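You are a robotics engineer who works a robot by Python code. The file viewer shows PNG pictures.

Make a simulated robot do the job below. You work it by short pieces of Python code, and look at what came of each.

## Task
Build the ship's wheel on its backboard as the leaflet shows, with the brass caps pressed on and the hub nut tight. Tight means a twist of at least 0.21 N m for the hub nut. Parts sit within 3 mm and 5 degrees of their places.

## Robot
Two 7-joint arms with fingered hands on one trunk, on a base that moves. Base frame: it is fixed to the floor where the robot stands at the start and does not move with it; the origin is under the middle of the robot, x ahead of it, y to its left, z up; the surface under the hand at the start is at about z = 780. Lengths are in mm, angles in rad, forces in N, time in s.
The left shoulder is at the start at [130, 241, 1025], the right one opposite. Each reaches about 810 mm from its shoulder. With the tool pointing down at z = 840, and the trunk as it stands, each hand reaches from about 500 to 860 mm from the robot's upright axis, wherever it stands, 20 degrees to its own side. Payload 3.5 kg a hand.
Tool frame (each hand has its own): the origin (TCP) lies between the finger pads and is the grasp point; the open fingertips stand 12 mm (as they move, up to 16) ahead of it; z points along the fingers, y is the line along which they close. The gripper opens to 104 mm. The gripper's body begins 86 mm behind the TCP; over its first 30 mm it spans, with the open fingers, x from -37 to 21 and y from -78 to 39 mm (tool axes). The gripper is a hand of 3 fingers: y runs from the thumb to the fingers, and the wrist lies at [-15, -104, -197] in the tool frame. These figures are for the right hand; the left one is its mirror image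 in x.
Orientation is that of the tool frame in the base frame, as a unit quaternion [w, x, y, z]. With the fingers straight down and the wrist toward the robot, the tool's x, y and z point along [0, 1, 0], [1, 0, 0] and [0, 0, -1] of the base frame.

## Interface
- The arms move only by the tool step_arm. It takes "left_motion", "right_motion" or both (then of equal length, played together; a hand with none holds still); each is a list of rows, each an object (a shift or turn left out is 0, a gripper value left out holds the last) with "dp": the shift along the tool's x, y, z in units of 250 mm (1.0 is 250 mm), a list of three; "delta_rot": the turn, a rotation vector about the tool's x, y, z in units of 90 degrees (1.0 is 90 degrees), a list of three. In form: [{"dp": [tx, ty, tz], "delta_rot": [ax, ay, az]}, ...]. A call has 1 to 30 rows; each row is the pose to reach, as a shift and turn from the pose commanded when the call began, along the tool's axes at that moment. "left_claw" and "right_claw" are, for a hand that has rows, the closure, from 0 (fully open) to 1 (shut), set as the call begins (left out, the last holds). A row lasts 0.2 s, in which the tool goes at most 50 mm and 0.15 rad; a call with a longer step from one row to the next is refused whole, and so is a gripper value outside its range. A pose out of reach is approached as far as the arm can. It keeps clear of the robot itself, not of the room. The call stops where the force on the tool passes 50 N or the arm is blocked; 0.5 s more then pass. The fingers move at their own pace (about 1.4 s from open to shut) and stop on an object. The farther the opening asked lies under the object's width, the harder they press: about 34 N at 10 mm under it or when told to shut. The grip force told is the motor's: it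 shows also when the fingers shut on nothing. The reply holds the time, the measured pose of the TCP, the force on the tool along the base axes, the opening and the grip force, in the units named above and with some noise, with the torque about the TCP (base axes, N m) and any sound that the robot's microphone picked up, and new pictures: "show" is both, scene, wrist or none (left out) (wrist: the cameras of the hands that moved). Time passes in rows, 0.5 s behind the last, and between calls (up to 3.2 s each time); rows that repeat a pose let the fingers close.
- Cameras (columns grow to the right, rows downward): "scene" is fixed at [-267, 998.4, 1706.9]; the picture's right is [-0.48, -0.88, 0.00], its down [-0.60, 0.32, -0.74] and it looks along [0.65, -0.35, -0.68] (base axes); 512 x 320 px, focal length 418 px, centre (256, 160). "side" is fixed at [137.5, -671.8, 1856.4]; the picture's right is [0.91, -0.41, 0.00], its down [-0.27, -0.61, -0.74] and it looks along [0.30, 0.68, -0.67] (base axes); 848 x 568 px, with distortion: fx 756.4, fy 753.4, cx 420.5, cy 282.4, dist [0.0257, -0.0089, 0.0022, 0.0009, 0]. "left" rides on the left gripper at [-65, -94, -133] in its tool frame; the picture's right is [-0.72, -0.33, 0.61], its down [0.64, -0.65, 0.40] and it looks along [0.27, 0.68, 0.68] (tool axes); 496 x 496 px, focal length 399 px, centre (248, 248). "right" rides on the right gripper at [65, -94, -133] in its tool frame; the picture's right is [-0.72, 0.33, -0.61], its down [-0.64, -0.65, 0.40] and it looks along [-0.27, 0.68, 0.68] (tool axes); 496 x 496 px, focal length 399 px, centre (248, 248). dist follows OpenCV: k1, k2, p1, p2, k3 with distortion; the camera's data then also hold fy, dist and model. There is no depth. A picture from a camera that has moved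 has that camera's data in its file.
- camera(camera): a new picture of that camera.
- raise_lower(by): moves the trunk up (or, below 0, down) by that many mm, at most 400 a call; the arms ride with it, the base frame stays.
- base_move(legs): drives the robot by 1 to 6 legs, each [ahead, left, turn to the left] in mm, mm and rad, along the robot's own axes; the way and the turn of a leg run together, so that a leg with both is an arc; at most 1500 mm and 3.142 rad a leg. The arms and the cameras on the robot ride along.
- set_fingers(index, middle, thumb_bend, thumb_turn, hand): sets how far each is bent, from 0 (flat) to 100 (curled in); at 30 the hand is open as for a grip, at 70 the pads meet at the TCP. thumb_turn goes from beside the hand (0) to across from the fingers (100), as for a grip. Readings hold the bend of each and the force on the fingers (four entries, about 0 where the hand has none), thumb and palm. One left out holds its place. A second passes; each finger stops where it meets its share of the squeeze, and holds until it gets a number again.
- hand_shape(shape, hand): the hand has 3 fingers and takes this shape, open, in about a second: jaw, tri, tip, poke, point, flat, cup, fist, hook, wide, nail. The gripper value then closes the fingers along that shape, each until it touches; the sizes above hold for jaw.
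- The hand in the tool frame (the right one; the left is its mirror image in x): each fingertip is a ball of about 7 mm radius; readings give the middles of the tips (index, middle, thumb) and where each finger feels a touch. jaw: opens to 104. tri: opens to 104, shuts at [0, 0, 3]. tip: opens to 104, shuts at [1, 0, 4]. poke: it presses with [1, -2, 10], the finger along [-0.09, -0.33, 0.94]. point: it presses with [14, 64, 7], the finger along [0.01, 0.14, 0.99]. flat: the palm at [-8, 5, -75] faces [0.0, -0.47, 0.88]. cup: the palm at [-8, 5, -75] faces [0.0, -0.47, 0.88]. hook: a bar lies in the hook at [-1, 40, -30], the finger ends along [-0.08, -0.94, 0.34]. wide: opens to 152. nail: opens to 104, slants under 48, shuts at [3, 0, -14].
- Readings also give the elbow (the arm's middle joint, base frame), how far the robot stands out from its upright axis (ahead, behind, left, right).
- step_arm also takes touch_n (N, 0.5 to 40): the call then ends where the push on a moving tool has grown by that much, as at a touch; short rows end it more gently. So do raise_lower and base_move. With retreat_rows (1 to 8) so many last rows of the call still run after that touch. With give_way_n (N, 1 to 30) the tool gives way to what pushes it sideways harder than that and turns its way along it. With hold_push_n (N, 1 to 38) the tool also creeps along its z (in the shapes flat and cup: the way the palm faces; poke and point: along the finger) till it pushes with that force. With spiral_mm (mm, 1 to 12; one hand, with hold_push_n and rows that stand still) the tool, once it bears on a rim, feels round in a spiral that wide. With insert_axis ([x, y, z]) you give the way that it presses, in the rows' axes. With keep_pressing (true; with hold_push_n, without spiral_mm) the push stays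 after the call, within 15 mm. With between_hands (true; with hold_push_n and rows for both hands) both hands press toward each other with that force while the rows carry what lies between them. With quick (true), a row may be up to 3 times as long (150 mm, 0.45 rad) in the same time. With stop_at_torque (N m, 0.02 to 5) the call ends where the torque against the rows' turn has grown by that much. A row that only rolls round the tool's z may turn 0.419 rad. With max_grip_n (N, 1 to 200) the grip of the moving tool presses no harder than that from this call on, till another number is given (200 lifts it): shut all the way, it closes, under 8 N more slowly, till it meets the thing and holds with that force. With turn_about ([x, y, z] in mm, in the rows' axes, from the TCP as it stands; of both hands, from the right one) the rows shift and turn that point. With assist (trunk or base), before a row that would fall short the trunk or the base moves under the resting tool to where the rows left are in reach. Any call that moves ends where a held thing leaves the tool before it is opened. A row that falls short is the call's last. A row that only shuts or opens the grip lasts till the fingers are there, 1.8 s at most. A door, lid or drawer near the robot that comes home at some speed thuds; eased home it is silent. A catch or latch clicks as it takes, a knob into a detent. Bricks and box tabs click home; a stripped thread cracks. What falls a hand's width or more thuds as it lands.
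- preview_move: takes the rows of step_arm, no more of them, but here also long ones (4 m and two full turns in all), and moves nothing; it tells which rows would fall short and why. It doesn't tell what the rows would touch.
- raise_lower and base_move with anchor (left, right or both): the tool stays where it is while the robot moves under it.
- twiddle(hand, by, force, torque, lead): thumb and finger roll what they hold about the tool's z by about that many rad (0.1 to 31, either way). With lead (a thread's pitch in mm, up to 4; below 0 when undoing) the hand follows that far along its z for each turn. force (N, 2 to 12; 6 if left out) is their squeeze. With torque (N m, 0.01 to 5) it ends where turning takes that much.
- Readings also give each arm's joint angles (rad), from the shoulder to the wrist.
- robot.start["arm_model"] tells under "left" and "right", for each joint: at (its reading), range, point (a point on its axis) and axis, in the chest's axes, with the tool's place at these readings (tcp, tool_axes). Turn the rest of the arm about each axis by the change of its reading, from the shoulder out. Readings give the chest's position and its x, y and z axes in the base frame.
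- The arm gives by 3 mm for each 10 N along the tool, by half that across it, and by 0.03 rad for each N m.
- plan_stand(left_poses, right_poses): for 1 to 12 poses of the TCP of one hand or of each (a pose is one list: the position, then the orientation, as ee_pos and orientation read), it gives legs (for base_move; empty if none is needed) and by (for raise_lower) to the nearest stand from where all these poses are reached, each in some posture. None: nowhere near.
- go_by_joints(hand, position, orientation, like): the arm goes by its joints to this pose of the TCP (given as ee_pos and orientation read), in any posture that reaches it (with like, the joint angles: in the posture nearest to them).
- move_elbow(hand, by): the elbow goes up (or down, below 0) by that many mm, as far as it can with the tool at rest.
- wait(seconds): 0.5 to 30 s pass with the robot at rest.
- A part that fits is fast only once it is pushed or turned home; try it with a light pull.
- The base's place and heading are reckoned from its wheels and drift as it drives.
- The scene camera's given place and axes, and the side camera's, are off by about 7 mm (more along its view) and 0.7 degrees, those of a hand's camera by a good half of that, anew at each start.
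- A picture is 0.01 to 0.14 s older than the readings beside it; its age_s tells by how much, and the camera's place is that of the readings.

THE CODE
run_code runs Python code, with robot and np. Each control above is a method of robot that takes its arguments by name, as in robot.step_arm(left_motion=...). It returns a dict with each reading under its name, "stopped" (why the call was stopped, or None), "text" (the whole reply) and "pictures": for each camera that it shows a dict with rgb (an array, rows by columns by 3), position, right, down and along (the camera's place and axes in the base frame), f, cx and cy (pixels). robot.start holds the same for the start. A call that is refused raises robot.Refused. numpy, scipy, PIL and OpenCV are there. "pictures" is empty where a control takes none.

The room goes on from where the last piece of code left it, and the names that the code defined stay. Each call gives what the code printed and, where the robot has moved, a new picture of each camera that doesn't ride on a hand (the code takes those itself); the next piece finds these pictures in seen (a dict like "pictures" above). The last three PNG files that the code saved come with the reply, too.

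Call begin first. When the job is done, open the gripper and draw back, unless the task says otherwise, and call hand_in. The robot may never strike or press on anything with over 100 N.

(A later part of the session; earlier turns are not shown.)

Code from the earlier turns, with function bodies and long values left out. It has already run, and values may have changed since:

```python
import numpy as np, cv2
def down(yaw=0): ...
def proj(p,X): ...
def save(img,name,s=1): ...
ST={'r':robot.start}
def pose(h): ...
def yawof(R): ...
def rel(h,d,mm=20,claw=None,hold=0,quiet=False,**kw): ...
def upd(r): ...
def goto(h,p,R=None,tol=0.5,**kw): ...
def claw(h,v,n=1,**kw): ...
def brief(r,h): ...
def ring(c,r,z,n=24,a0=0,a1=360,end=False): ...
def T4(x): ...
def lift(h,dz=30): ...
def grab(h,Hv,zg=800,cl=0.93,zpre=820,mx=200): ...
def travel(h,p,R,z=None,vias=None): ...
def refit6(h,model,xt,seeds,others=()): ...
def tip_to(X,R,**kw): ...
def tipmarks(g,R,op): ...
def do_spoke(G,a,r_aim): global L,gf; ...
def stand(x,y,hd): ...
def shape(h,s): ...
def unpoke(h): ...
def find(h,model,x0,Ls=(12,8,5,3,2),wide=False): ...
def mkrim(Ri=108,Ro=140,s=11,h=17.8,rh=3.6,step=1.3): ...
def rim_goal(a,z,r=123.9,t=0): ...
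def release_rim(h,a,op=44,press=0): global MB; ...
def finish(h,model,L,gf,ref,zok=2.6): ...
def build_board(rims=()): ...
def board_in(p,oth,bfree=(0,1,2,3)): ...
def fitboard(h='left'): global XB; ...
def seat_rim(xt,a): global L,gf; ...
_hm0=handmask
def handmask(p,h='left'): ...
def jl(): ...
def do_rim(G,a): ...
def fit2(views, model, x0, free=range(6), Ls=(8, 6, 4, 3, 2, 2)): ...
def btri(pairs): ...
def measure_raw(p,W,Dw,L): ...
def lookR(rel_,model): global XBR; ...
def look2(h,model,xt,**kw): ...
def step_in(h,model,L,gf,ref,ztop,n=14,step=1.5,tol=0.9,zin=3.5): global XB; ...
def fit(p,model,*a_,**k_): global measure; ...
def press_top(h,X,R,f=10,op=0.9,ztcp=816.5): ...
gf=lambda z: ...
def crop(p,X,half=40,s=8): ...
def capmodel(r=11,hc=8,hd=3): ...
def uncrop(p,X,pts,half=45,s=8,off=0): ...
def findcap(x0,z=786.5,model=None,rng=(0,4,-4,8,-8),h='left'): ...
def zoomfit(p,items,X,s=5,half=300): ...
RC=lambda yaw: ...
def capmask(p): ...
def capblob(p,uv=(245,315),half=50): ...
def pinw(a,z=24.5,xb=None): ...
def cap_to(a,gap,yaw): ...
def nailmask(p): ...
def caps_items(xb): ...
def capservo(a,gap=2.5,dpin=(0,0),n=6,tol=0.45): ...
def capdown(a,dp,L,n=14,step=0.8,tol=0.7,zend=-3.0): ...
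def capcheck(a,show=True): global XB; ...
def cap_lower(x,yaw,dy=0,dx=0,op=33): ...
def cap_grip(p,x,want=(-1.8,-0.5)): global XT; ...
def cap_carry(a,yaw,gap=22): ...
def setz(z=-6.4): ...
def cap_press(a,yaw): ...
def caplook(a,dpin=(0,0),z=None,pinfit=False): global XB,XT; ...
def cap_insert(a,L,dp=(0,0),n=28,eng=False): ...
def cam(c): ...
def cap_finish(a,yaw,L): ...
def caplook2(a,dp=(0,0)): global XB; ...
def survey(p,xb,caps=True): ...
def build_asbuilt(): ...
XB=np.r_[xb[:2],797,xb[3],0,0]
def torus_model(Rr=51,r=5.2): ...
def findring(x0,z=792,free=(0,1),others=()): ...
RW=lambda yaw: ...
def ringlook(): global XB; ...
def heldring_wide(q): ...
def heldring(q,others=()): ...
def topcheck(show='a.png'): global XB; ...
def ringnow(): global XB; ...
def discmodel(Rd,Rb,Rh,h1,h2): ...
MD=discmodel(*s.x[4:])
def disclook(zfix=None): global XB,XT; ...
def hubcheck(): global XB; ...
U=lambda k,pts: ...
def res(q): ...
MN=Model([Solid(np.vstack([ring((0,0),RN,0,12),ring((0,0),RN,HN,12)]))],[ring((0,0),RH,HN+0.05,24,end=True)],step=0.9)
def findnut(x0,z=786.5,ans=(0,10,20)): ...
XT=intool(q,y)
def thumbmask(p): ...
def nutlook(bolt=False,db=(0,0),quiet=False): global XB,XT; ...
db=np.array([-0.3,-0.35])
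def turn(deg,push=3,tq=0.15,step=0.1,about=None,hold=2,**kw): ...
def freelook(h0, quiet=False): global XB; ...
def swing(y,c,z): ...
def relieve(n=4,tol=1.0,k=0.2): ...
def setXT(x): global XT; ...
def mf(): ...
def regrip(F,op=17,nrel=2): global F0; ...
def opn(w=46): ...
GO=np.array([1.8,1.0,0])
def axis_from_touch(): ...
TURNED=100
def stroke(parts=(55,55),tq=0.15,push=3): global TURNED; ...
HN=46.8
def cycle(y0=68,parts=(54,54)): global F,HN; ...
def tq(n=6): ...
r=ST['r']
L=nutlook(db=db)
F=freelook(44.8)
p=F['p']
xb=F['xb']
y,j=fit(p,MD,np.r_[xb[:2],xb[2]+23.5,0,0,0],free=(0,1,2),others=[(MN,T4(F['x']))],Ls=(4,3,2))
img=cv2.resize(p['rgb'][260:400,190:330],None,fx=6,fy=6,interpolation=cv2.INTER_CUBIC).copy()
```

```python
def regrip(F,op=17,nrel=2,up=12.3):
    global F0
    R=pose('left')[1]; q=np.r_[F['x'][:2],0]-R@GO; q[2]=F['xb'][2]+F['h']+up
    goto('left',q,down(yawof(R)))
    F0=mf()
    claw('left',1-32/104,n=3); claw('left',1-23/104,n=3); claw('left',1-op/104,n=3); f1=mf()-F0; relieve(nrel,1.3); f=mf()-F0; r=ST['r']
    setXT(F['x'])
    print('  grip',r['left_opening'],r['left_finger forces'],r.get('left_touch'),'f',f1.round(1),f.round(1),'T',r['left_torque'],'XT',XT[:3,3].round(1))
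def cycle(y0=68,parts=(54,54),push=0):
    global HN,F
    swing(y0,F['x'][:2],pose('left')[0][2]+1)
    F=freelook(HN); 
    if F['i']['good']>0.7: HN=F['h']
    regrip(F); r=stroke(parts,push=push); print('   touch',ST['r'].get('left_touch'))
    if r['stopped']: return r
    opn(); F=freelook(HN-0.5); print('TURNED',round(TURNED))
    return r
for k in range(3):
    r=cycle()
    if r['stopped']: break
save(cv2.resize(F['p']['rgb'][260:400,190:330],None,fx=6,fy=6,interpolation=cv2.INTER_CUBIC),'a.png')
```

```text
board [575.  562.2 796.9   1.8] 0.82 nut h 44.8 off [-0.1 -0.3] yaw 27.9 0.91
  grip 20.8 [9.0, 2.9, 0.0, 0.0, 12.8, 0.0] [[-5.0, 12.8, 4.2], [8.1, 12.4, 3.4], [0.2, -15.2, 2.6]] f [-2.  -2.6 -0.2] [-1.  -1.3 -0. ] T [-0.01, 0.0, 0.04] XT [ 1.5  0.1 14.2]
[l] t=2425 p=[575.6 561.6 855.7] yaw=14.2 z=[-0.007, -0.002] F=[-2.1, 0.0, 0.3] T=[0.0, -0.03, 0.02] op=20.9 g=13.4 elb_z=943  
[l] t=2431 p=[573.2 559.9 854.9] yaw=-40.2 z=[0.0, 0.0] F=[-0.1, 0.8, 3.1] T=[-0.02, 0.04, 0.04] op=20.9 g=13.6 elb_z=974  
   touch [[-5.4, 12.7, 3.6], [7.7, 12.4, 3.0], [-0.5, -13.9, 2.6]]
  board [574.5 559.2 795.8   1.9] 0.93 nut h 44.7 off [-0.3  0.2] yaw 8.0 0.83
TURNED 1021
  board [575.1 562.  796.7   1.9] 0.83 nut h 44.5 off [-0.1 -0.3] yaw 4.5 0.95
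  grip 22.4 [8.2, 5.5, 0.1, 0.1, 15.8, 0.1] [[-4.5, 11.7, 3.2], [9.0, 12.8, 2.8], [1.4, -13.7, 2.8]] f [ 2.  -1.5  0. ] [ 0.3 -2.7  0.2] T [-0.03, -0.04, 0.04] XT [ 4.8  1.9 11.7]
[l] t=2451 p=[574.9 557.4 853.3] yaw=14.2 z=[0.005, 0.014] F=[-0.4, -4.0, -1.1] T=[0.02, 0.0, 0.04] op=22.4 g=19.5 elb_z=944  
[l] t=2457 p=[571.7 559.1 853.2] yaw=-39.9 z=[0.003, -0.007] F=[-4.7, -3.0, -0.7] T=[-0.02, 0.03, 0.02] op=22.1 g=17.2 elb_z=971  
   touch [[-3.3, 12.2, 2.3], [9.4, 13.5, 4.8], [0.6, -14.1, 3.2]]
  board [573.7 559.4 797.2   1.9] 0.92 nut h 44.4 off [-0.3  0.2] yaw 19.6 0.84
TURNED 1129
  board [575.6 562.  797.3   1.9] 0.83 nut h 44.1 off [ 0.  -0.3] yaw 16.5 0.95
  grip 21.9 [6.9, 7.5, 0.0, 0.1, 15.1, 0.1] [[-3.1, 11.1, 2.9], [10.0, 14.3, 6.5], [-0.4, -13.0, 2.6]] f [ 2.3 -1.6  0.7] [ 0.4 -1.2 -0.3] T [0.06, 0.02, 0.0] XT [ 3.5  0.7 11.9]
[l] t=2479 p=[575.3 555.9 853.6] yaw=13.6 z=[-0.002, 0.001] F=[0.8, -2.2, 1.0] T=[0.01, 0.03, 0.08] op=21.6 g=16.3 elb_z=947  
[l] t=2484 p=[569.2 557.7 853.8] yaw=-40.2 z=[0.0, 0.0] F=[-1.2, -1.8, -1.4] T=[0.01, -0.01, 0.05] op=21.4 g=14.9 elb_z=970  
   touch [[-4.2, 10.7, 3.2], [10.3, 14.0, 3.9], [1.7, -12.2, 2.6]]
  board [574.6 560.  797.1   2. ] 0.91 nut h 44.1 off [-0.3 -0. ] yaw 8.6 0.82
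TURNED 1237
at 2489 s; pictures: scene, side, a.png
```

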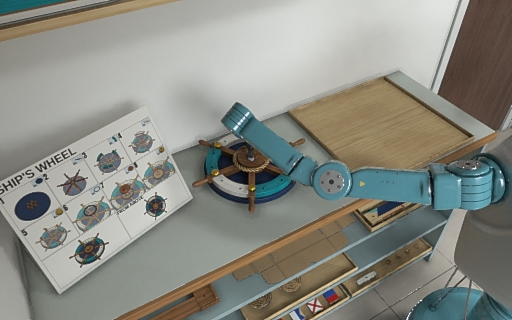

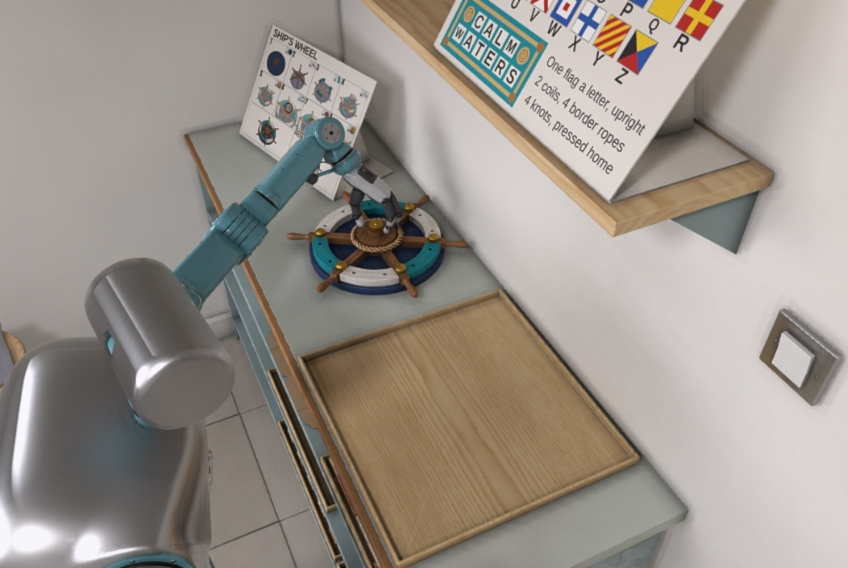

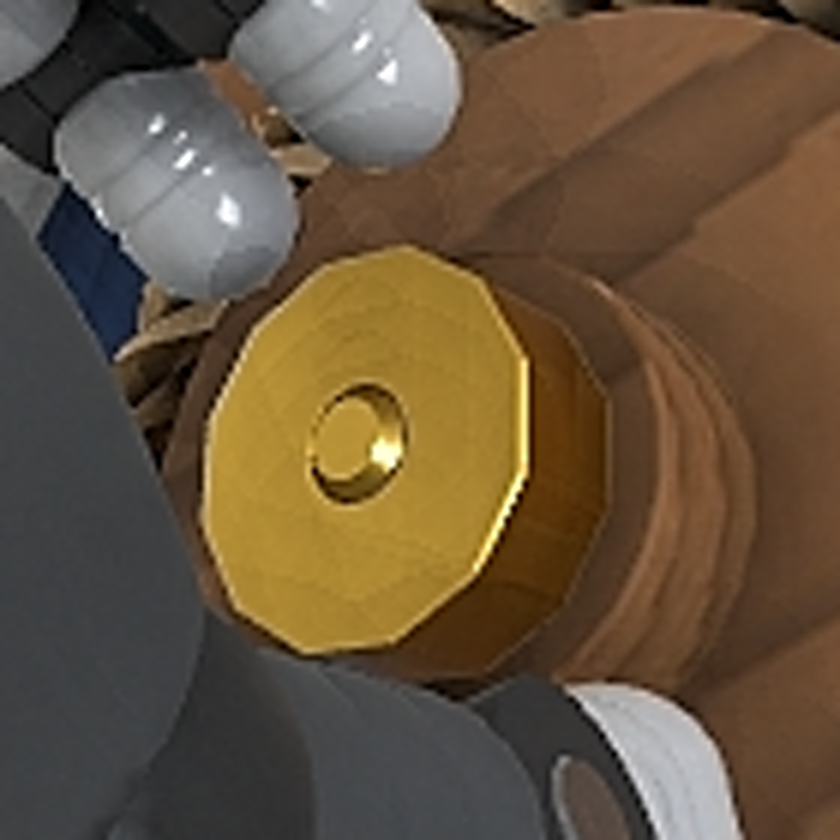

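```python
for k in range(3):
    r=cycle()
    if r['stopped']: break
save(cv2.resize(F['p']['rgb'][260:400,190:330],None,fx=6,fy=6,interpolation=cv2.INTER_CUBIC),'a.png')
```

```text
board [574.5 562.4 796.2   1.9] 0.84 nut h 44.0 off [-0.  -0.3] yaw 8.8 0.9
  grip 20.4 [8.7, 3.2, 0.0, 0.0, 10.7, 0.0] [[-5.8, 13.1, 5.3], [8.4, 13.4, 9.1], [-1.2, -14.7, 2.9]] f [-1.2  0.1  0.6] [-0.4  0.2  0.8] T [0.02, -0.02, 0.02] XT [ 0.8  0.3 11.6]
[l] t=2505 p=[574.  560.3 852. ] yaw=13.8 z=[0.012, -0.001] F=[0.0, 1.5, 1.2] T=[0.0, -0.02, 0.02] op=20.3 g=10.0 elb_z=949  
[l] t=2510 p=[574.5 560.8 851.4] yaw=-40.3 z=[0.004, -0.014] F=[2.6, -1.6, -0.1] T=[-0.01, -0.08, 0.09] op=21.6 g=16.0 elb_z=978  
   touch [[-5.4, 12.8, 3.5], [7.0, 13.8, 9.7], [-1.2, -14.0, 2.7]]
  board [573.9 560.9 796.9   1.9] 0.91 nut h 43.7 off [-0.2  0.3] yaw 20.9 0.79
TURNED 1345
  board [573.8 560.8 797.    1.9] 0.85 nut h 43.7 off [ 0.1 -0.3] yaw 18.4 0.91
  grip 21.7 [5.9, 4.0, 0.0, 0.1, 11.1, 0.1] [[-4.9, 13.0, 4.1], [8.6, 12.7, 5.0], [1.6, -13.6, 3.3]] f [2.5 0.3 0.6] [ 0.2 -1.8  0.5] T [0.0, 0.0, 0.04] XT [ 1.8  0.2 13.5]
[l] t=2531 p=[573.7 557.8 853.9] yaw=14.3 z=[-0.001, -0.004] F=[0.5, 0.3, 0.9] T=[0.03, -0.03, 0.03] op=21.7 g=11.8 elb_z=951  
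[l] t=2534 p=[572.9 559.7 853.2] yaw=-39.9 z=[0.003, 0.004] F=[0.0, 2.4, 2.6] T=[0.03, 0.03, 0.12] op=21.8 g=16.8 elb_z=969  
   touch [[-5.2, 13.2, 4.3], [10.2, 12.8, 2.7], [0.9, -12.8, 3.0]]
  board [574.9 559.7 798.1   2. ] 0.9 nut h 43.2 off [-0.2  0.4] yaw 1.2 0.83
TURNED 1453
  board [574.6 562.1 797.2   1.9] 0.85 nut h 43.3 off [-0.  -0.3] yaw 5.6 0.89
  grip 21.9 [11.3, 7.3, 0.1, 0.0, 13.9, 0.1] [[-2.2, 14.0, 3.3], [6.8, 15.4, 9.3], [0.3, -12.6, 3.5]] f [ 2.  -0.2  0.4] [1.7 0.7 0.6] T [0.05, -0.03, -0.02] XT [ 1.3  0.5 11.8]
[l] t=2555 p=[575.  559.9 851.8] yaw=48.5 z=[0.001, 0.008] F=[2.6, 0.2, 1.4] T=[0.07, 0.0, 0.2] op=21.8 g=15.5 elb_z=940 STOP:stopped in row 5 (left hand): the torque grew by the amount asked; the commanded pose is now the measured one 
stopped in row 5 (left hand): the torque grew by the amount asked; the commanded pose is now the measured one
   touch [[-4.7, 14.1, 4.2], [8.0, 16.1, 11.0], [-2.5, -12.9, 1.5]]
at 2555 s; pictures: scene, side, a.png
```

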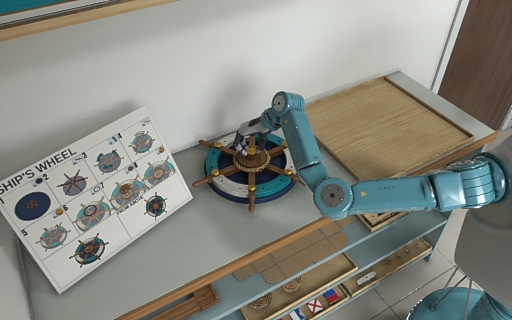

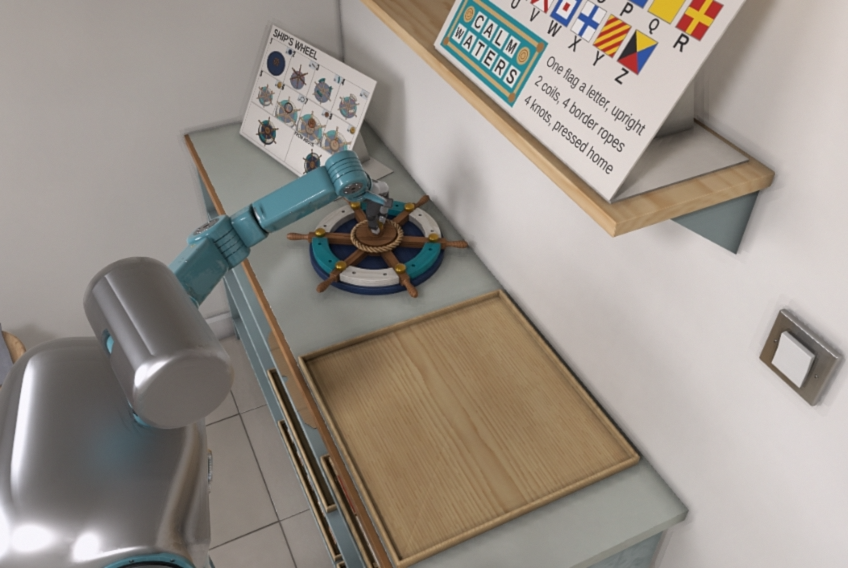

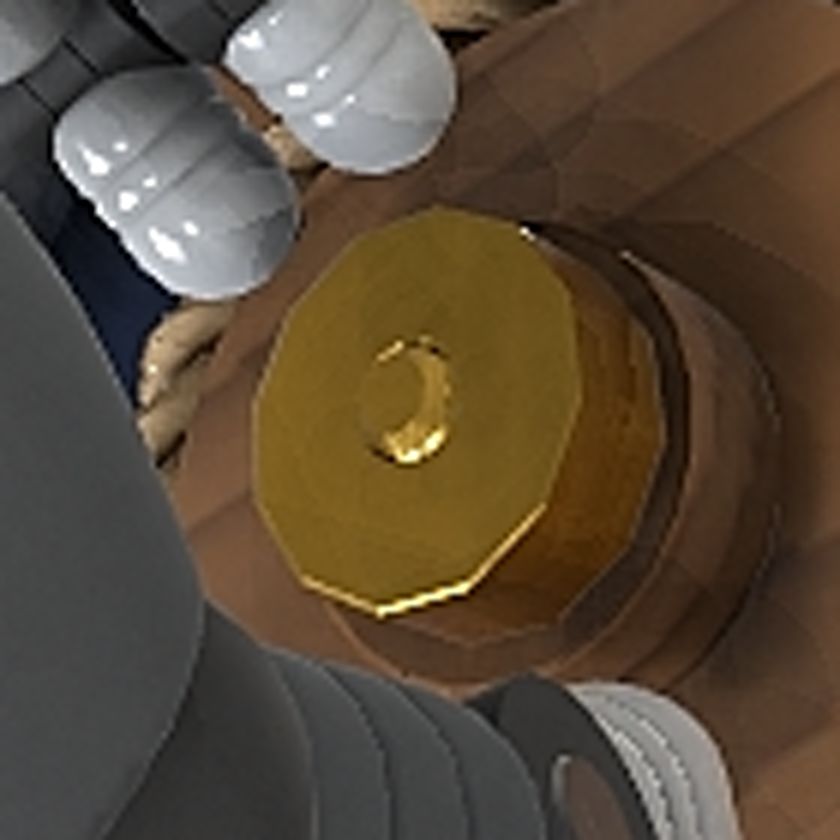

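```python
print(tq(8)); r=ST['r']; print(r['left_finger forces'],r.get('left_touch'),r['left_fingertips'])
print(opn()); print(tq(8)); F=freelook(43); p=F['p']; xb=F['xb']
y,j=fit(p,MD,np.r_[xb[:2],xb[2]+23.5,0,0,0],free=(0,1,2),others=[(MN,T4(F['x']))],Ls=(4,3,2)); print(y[:3]-xb[:3],j)
save(cv2.resize(F['p']['rgb'][260:400,190:330],None,fx=6,fy=6,interpolation=cv2.INTER_CUBIC),'a.png')
```

```text
(array([0.09, 0.01, 0.28]), array([0.02, 0.02, 0.03]), array([ 2.75, -0.28,  0.4 ]))
[9.0, 13.1, 0.0, 0.1, 18.1, 0.0] [[-3.1, 13.2, 4.0], [7.4, 17.2, 12.5], [-0.6, -13.4, 3.1]] [[-6.7, 17.1, 4.0], [11.0, 19.4, 4.3], [-1.6, -18.3, 2.7]]
[0.0, 0.0, 0.0, 0.0, 0.0, 0.0]
(array([-0.01,  0.02, -0.  ]), array([0.01, 0.01, 0.02]), array([-0.07,  0.12, -0.01]))
  board [574.9 562.4 797.    1.8] 0.87 nut h 43.2 off [-0.2 -0.4] yaw 5.8 0.82
[-0.79 -0.25 24.5 ] {'n': 332, 'good': 0.91, 'rms': 0.42}
at 2566 s; pictures: scene, side, a.png
```

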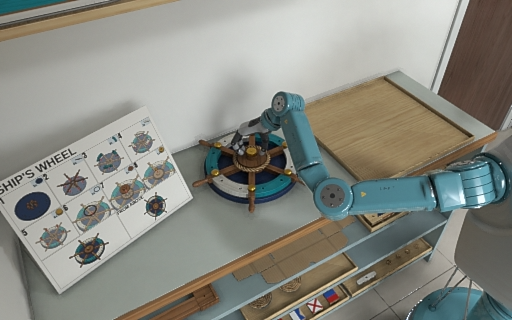

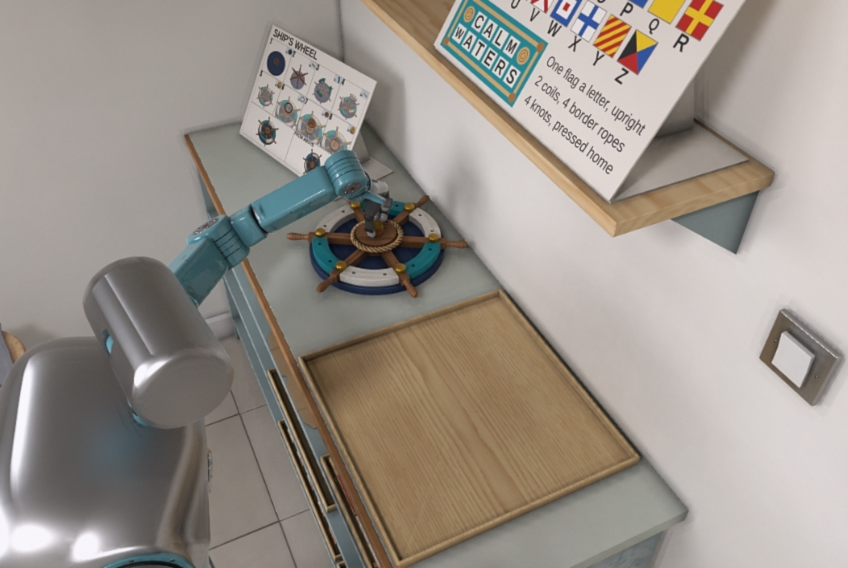

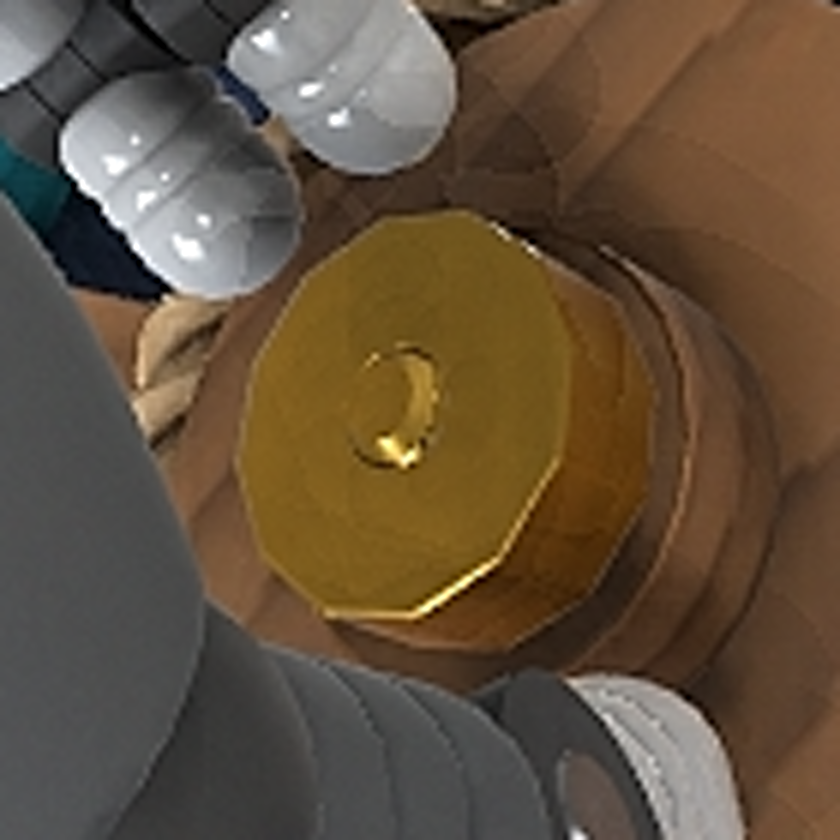

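```python
def aim(target=(2.0,1.0,13.7),n=4):
    global F
    for k in range(n):
        F=freelook(43.2,quiet=True); x=F['x'].copy(); x[:2]=F['xb'][:2]+db*0.7; x[2]=F['xb'][2]+43.2; F['x']=x; setXT(x); e=XT[:3,3]-np.array(target); print(' aim',XT[:3,3].round(1),F['i']['good'])
        if np.abs(e).max()<0.6: break
        rel('left',(pose('left')[1]@e*0.8).tolist(),hold=2,quiet=True)
swing(45,F['x'][:2],855); aim()
F0=mf()
claw('left',1-32/104,n=3); claw('left',1-23/104,n=3); claw('left',1-17/104,n=3); print(mf()-F0, ST['r']['left_finger forces'],ST['r'].get('left_touch'))
claw('left',1-13/104,n=3); print(mf()-F0, ST['r']['left_finger forces'],ST['r'].get('left_touch'))
relieve(2,1.3); print(tq(6), ST['r']['left_finger forces'],ST['r'].get('left_touch')); brief(ST['r'],'left')
p=cam('left'); save(cv2.resize(p['rgb'][260:400,190:330],None,fx=6,fy=6,interpolation=cv2.INTER_CUBIC),'a.png')
```

```text
aim [ 0.9  0.3 16.6] 0.85
 aim [ 2.2  0.9 13.8] 0.81
[ 2.   -0.25  0.98] [5.7, 4.4, 0.1, 0.1, 7.8, 0.1] [[-4.2, 12.8, 4.4], [9.2, 13.3, 4.0], [1.5, -14.0, 3.2]]
[ 1.7  -0.62  0.35] [12.7, 9.6, 0.0, 0.0, 19.7, 0.1] [[-4.5, 12.1, 3.9], [8.9, 13.3, 4.2], [0.4, -13.5, 3.0]]
(array([0.01, 0.01, 0.06]), array([0.02, 0.01, 0.02]), array([-0.12, -1.94,  0.06])) [11.1, 8.4, 0.0, 0.1, 20.4, 0.0] [[-5.3, 11.1, 3.5], [9.0, 13.3, 4.0], [1.0, -14.4, 3.0]]
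[l] t=2580 p=[577.4 558.6 854.7] yaw=45.4 z=[-0.0, 0.004] F=[-0.2, -1.7, -0.2] T=[-0.02, 0.0, 0.07] op=19.1 g=20.5 elb_z=941
at 2580 s; pictures: scene, side, a.png
```

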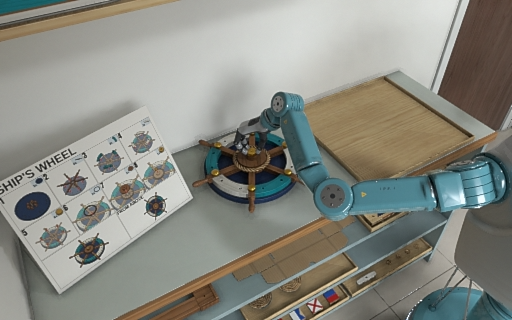

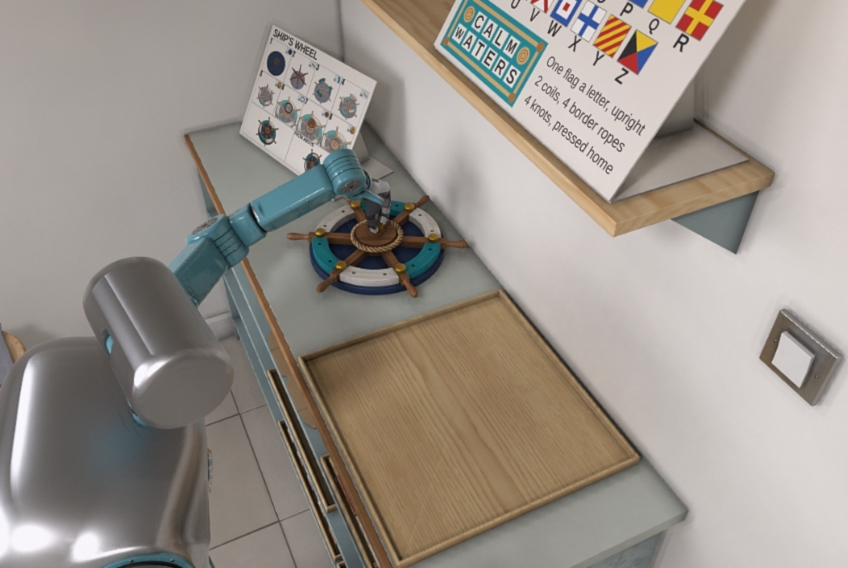

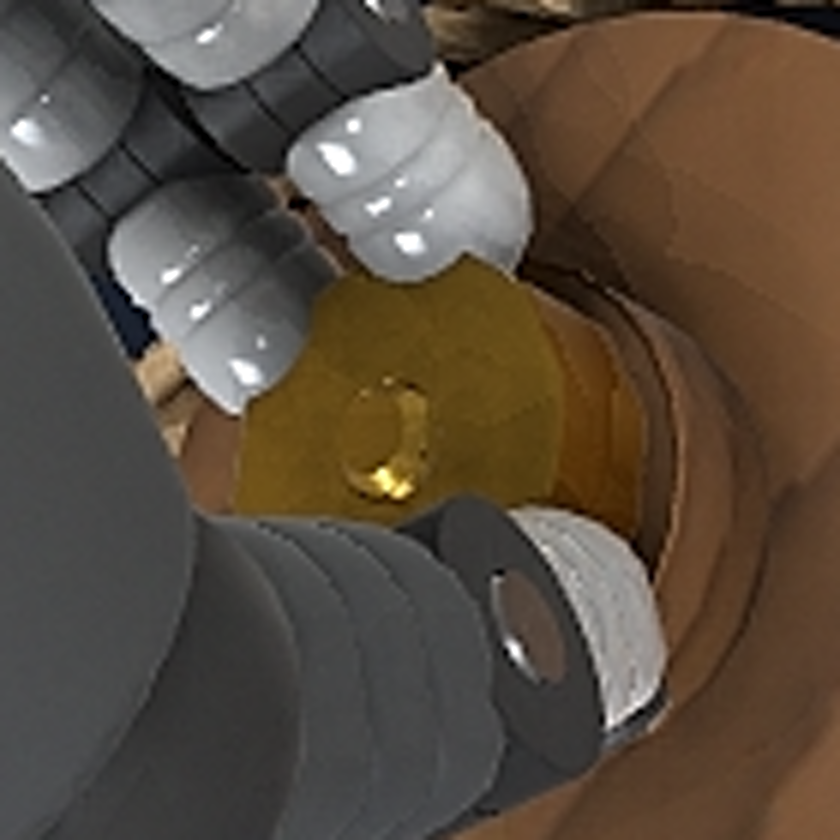

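```python
def byaw():
    p=cam('left'); p['hand']='left'
    m=_hm0(p,'left').astype(np.uint8); cv2.fillPoly(m,[cv2.convexHull(proj(p,np.vstack([ring(XB[:2],60,XB[2]+17,48),ring(XB[:2],60,XB[2]+30,48),ring(XB[:2],20,XB[2]+58,24)])).round().astype(np.int32))],1); p2=dict(p); p2['mask']=m>0
    xb,i2=board_in(p2,caps_items(XB)); return p,xb,i2['good']
def tighten(goal=0.28,n=10,d=2.5):
    for k in range(n):
        a=np.array([2.3,0.6,8.0]); R=pose('left')[1]; ax=R.T@np.array([0,0,-1.])
        r=upd(robot.step_arm(left_motion=[{'dp':[0,0,0],'delta_rot':(ax*d/90*min(j+1,2)/2).tolist()} for j in range(3)],turn_about=a.tolist()))
        snd=[l for l in r['text'].split('\n') if any(w in l.lower() for w in('sound','heard','click','thud','crack'))]
        T,s,Fo=tq(5); r=ST['r']; p,xb,g=byaw()
        print('yaw %.1f'%yawof(pose('left')[1]),'T',T,'F',Fo,'ff',r['left_finger forces'][:2],r['left_finger forces'][4],'tz',[t[2] for t in r.get('left_touch',[])],'board',xb[[0,1,3]].round(1),g,snd or '')
        if T[2]>=goal or snd or abs(xb[3]-1.9)>2.5: break
    return p
p=tighten(); save(cv2.resize(p['rgb'][260:400,190:330],None,fx=6,fy=6,interpolation=cv2.INTER_CUBIC),'a.png')
```

```text
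yaw 42.7 T [ 0.   -0.03  0.06] F [ 2.06 -2.2   0.16] ff [11.4, 8.4] 18.9 tz [3.8, 4.5, 3.6] board [575.  562.1   1.8] 0.88 
yaw 40.5 T [ 0.01 -0.01  0.15] F [-0.53 -3.27  0.  ] ff [10.9, 8.6] 20.9 tz [3.8, 3.9, 3.3] board [575.3 560.9   1.6] 0.87 
yaw 38.0 T [ 0.01 -0.02  0.13] F [ 0.54 -3.81  1.21] ff [11.5, 8.6] 21.3 tz [4.1, 3.2, 3.2] board [575.2 561.7   1.8] 0.86 
yaw 35.6 T [ 0.02 -0.02  0.14] F [ 3.25 -2.61  1.21] ff [13.5, 9.5] 20.6 tz [4.0, 4.1, 2.7] board [576.  562.2   1.6] 0.88 
yaw 33.1 T [-0.01 -0.    0.15] F [ 2.56 -1.99  1.25] ff [11.7, 9.1] 20.4 tz [3.5, 4.2, 1.6] board [575.9 561.3   1.8] 0.88 
yaw 30.4 T [ 0.   -0.04  0.17] F [ 2.61 -2.08  0.08] ff [11.8, 9.1] 20.1 tz [4.4, 4.4, 2.9] board [574.1 561.9   1.8] 0.86 
yaw 28.2 T [ 0.02 -0.01  0.15] F [ 0.81 -1.31 -0.07] ff [11.8, 8.2] 21.1 tz [4.2, 4.3, 2.1] board [575.1 561.6   1.7] 0.86 
yaw 25.7 T [ 0.01 -0.02  0.17] F [ 0.42 -0.8   0.14] ff [12.2, 7.7] 20.9 tz [4.4, 4.4, 2.1] board [574.5 561.5   1.8] 0.86 
yaw 23.0 T [ 0.02 -0.02  0.19] F [ 1.67 -0.42  2.59] ff [14.7, 11.2] 21.4 tz [3.6, 4.0, 2.4] board [575.1 561.4   1.9] 0.88 
yaw 20.5 T [-0.01 -0.02  0.17] F [ 1.04 -3.21  2.16] ff [14.0, 9.3] 22.1 tz [3.7, 4.0, 3.5] board [575.4 560.8   1.8] 0.88
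at 2613 s; pictures: scene, side, a.png
```

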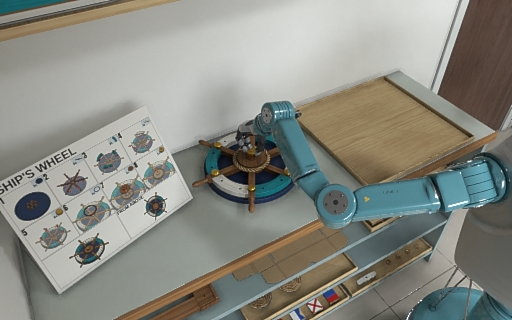

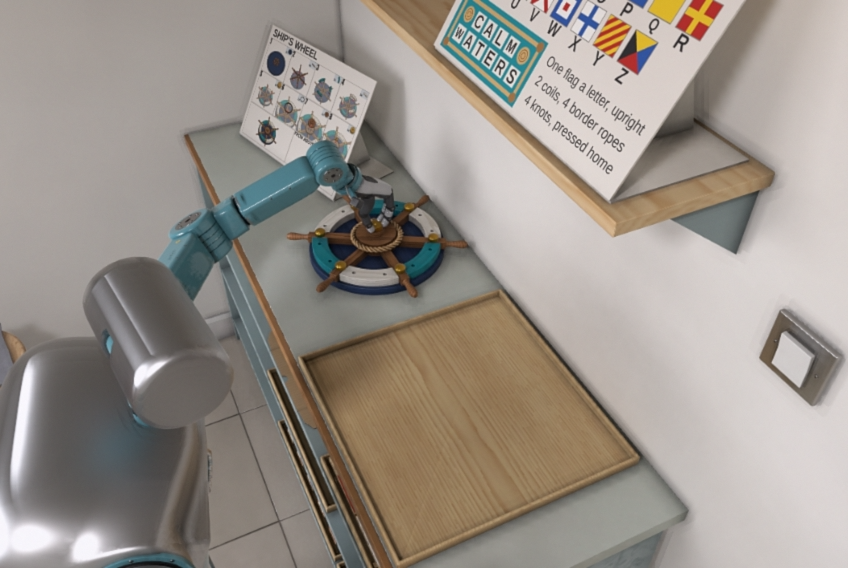

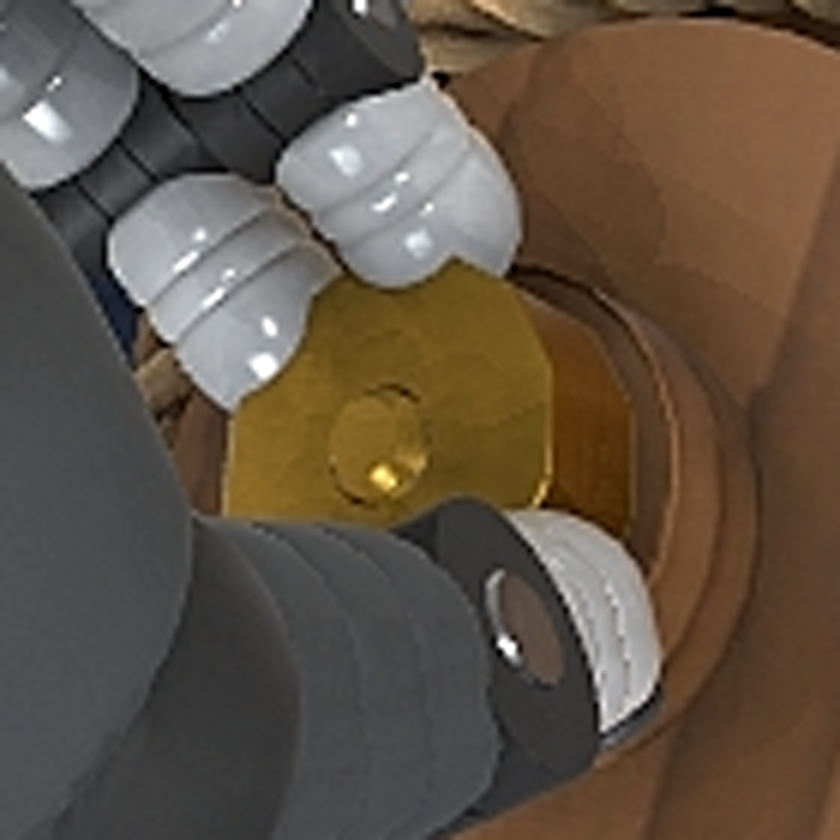

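```python
p=tighten(goal=0.28,n=10,d=4); save(cv2.resize(p['rgb'][260:400,190:330],None,fx=6,fy=6,interpolation=cv2.INTER_CUBIC),'a.png')
```

```text
yaw 16.7 T [ 0.02 -0.02  0.24] F [ 2.75 -1.34  0.7 ] ff [14.8, 12.0] 22.6 tz [4.1, 4.7, 1.6] board [574.8 561.6   1.9] 0.88 
yaw 12.5 T [ 0.01 -0.    0.2 ] F [ 1.32 -4.15  0.23] ff [13.9, 11.4] 23.2 tz [3.4, 4.1, 2.2] board [575.9 561.5   1.9] 0.87 
yaw 8.6 T [ 0.01 -0.02  0.3 ] F [ 1.01 -4.3   0.6 ] ff [11.9, 11.1] 24.0 tz [3.3, 4.4, 2.8] board [574.3 561.2   1.8] 0.87
at 2623 s; pictures: scene, side, a.png
```

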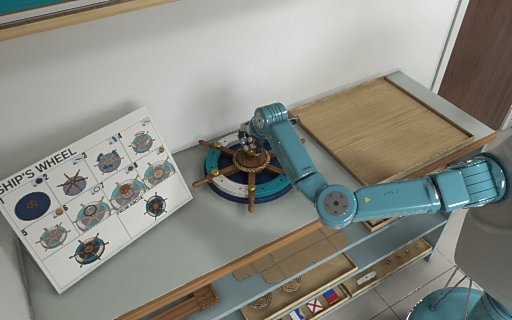

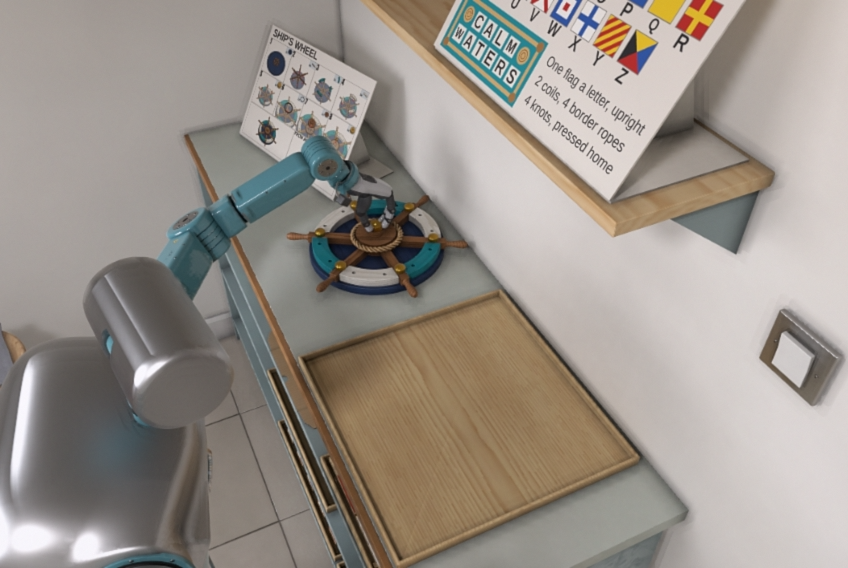

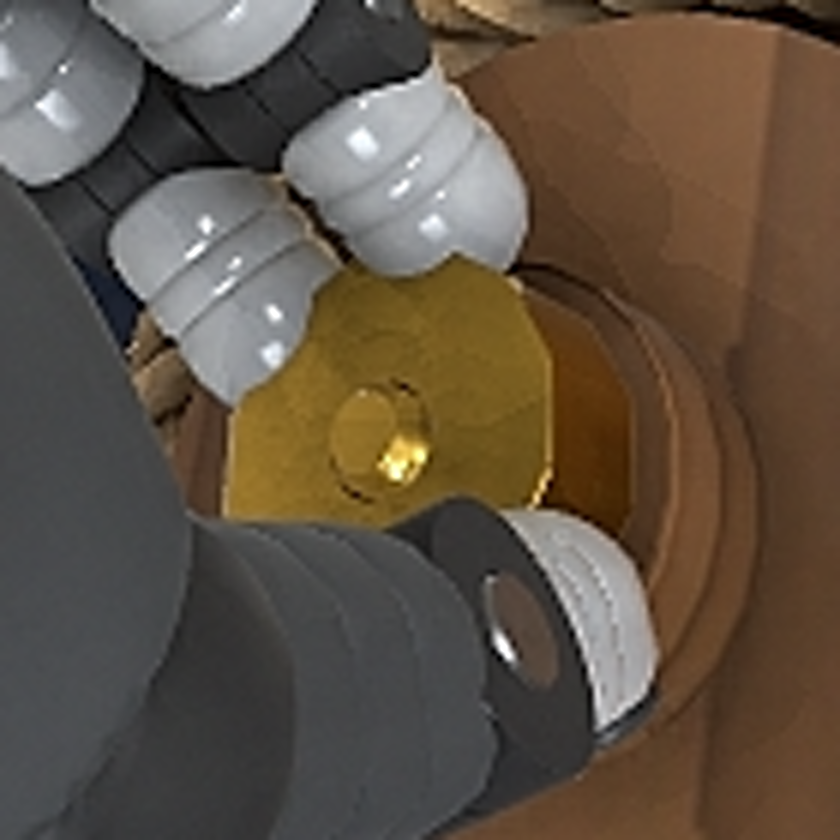

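```python
relieve(3,1.3); print(tq(6))
p=tighten(goal=0.34,n=4,d=3); save(cv2.resize(p['rgb'][260:400,190:330],None,fx=6,fy=6,interpolation=cv2.INTER_CUBIC),'a.png')
```

```text
(array([ 0.03, -0.03,  0.24]), array([0.02, 0.01, 0.01]), array([ 0.12, -0.1 ,  0.03]))
yaw 5.8 T [ 0.01 -0.02  0.26] F [-3.32  0.81 -0.03] ff [10.7, 10.3] 23.5 tz [3.7, 4.3, 2.0] board [575.9 560.9   1.8] 0.87 
yaw 2.8 T [ 0.   -0.02  0.18] F [-1.51 -1.08  0.05] ff [10.0, 9.5] 20.0 tz [3.9, 4.5, 3.3] board [573.9 561.7   1.7] 0.88 
yaw -0.1 T [0.01 0.01 0.26] F [-2.5   0.64  0.01] ff [9.5, 9.9] 21.2 tz [4.5, 4.3, 3.1] board [574.8 561.1   1.7] 0.88 
yaw -3.0 T [ 0.01 -0.01  0.33] F [-3.93  0.05  0.48] ff [10.0, 11.1] 24.6 tz [4.4, 4.2, 2.4] board [575.6 561.3   1.7] 0.9
at 2642 s; pictures: scene, side, a.png
```

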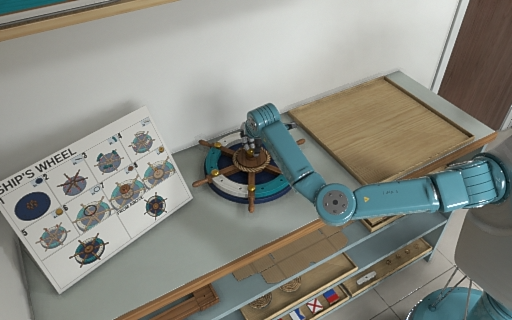

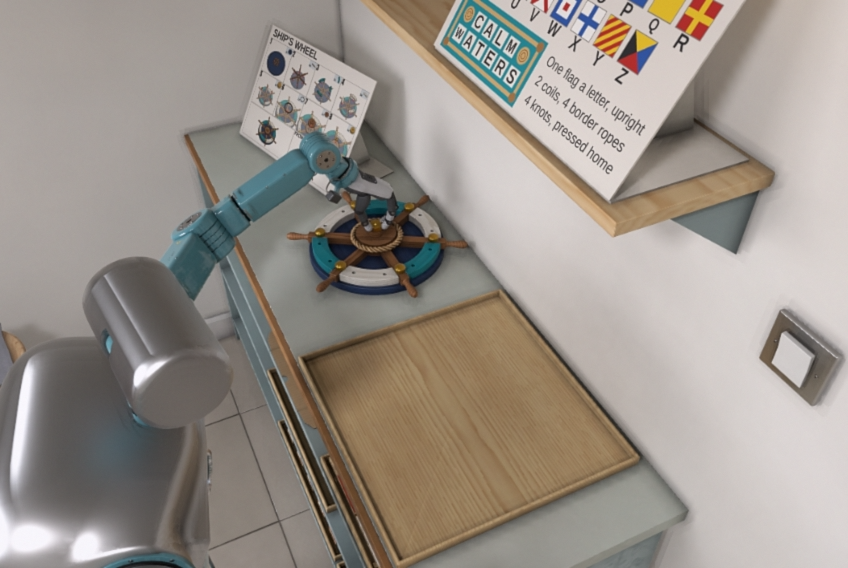

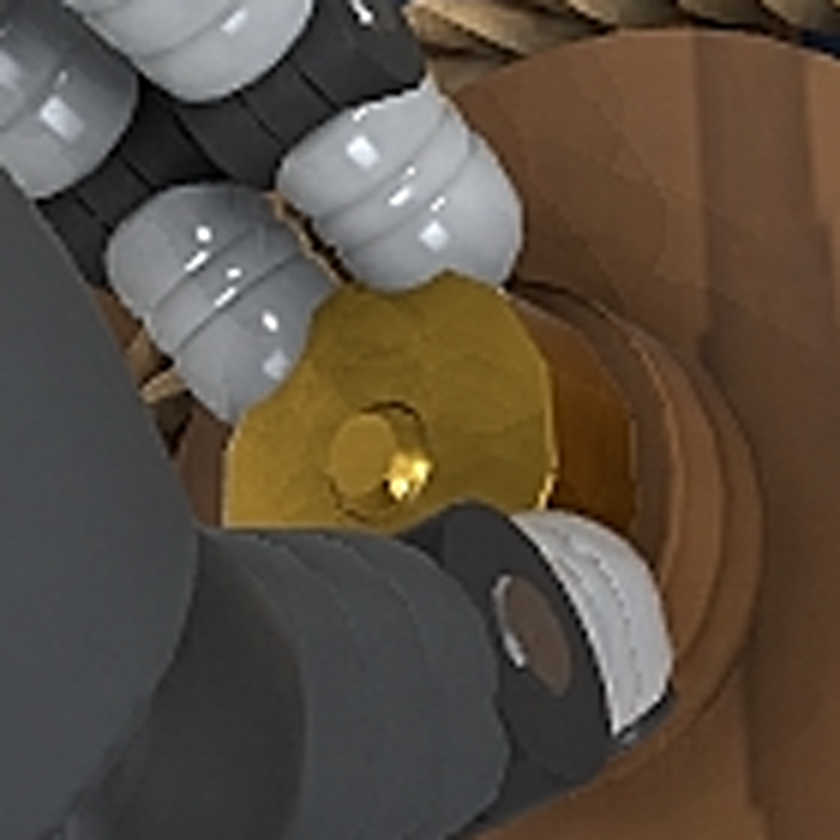

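```python
relieve(3,1.3); print(tq(6))
p=tighten(goal=0.38,n=3,d=3); save(cv2.resize(p['rgb'][260:400,190:330],None,fx=6,fy=6,interpolation=cv2.INTER_CUBIC),'a.png')
```

```text
(array([ 0.02, -0.06,  0.21]), array([0.01, 0.02, 0.04]), array([-0.13, -2.99, -0.01]))
yaw -6.2 T [ 0.01 -0.01  0.19] F [-1.19  0.34 -0.08] ff [10.5, 16.2] 21.0 tz [2.6, 4.6, 1.7] board [575.1 561.7   1.7] 0.91 
yaw -9.7 T [ 0.02 -0.03  0.17] F [-0.72 -1.37  1.68] ff [5.7, 10.7] 18.8 tz [3.7, 3.5, 2.0] board [575.6 561.5   1.7] 0.91 
Traceback (most recent call last):
  File "code225", line 2, in <module>
    p=tighten(goal=0.38,n=3,d=3); save(cv2.resize(p['rgb'][260:400,190:330],None,fx=6,fy=6,interpolation=cv2.INTER_CUBIC),'a.png')
  File "code222", line 11, in tighten
    print('yaw %.1f'%yawof(pose('left')[1]),'T',T,'F',Fo,'ff',r['left_finger forces'][:2],r['left_finger forces'][4],'tz',[t[2] for t in r.get('left_touch',[])],'board',xb[[0,1,3]].round(1),g,snd or '')
                                                                                                                           ~^^^
TypeError: 'NoneType' object is not subscriptable
at 2658 s; pictures: scene, side
```

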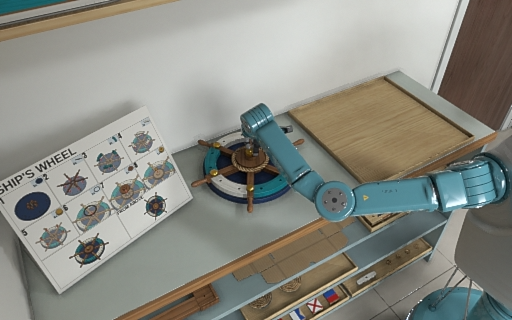

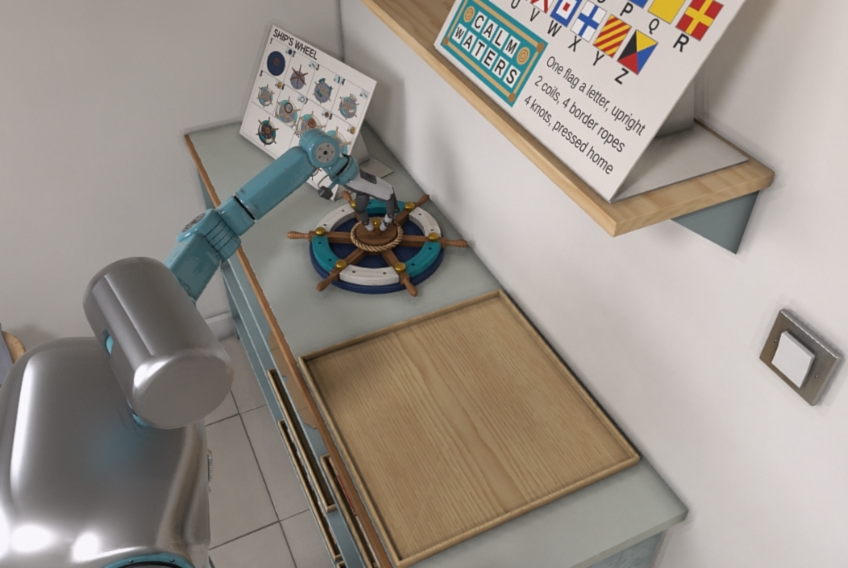

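```python
print(tq(5)); r=ST['r']; print(r['left_finger forces'],r.get('left_touch'),r['left_fingertips']); brief(r,'left')
p,xb,g=byaw(); print(xb,g); save(cv2.resize(p['rgb'][260:400,190:330],None,fx=6,fy=6,interpolation=cv2.INTER_CUBIC),'a.png'); save(p['rgb'],'b.png')
```

```text
(array([-0.  , -0.08, -0.06]), array([0.02, 0.04, 0.01]), array([ 0.28, -3.75,  2.16]))
[0.4, 4.7, 0.0, 0.0, 1.4, 0.0] [[-0.9, 8.1, 3.9], [10.4, 14.5, 9.9], [0.6, -11.3, 3.3]] [[-6.5, 11.6, 3.2], [11.5, 15.9, 5.2], [-1.6, -13.9, 2.6]]
[l] t=2661 p=[574.4 555.  854.3] yaw=-13.1 z=[0.001, -0.002] F=[1.2, -4.3, 2.2] T=[-0.02, -0.02, -0.06] op=14.0 g=2.4 elb_z=950  
[575.9  564.95 796.29   1.61   0.     0.  ] 0.91
at 2661 s; pictures: scene, side, a.png, b.png
```

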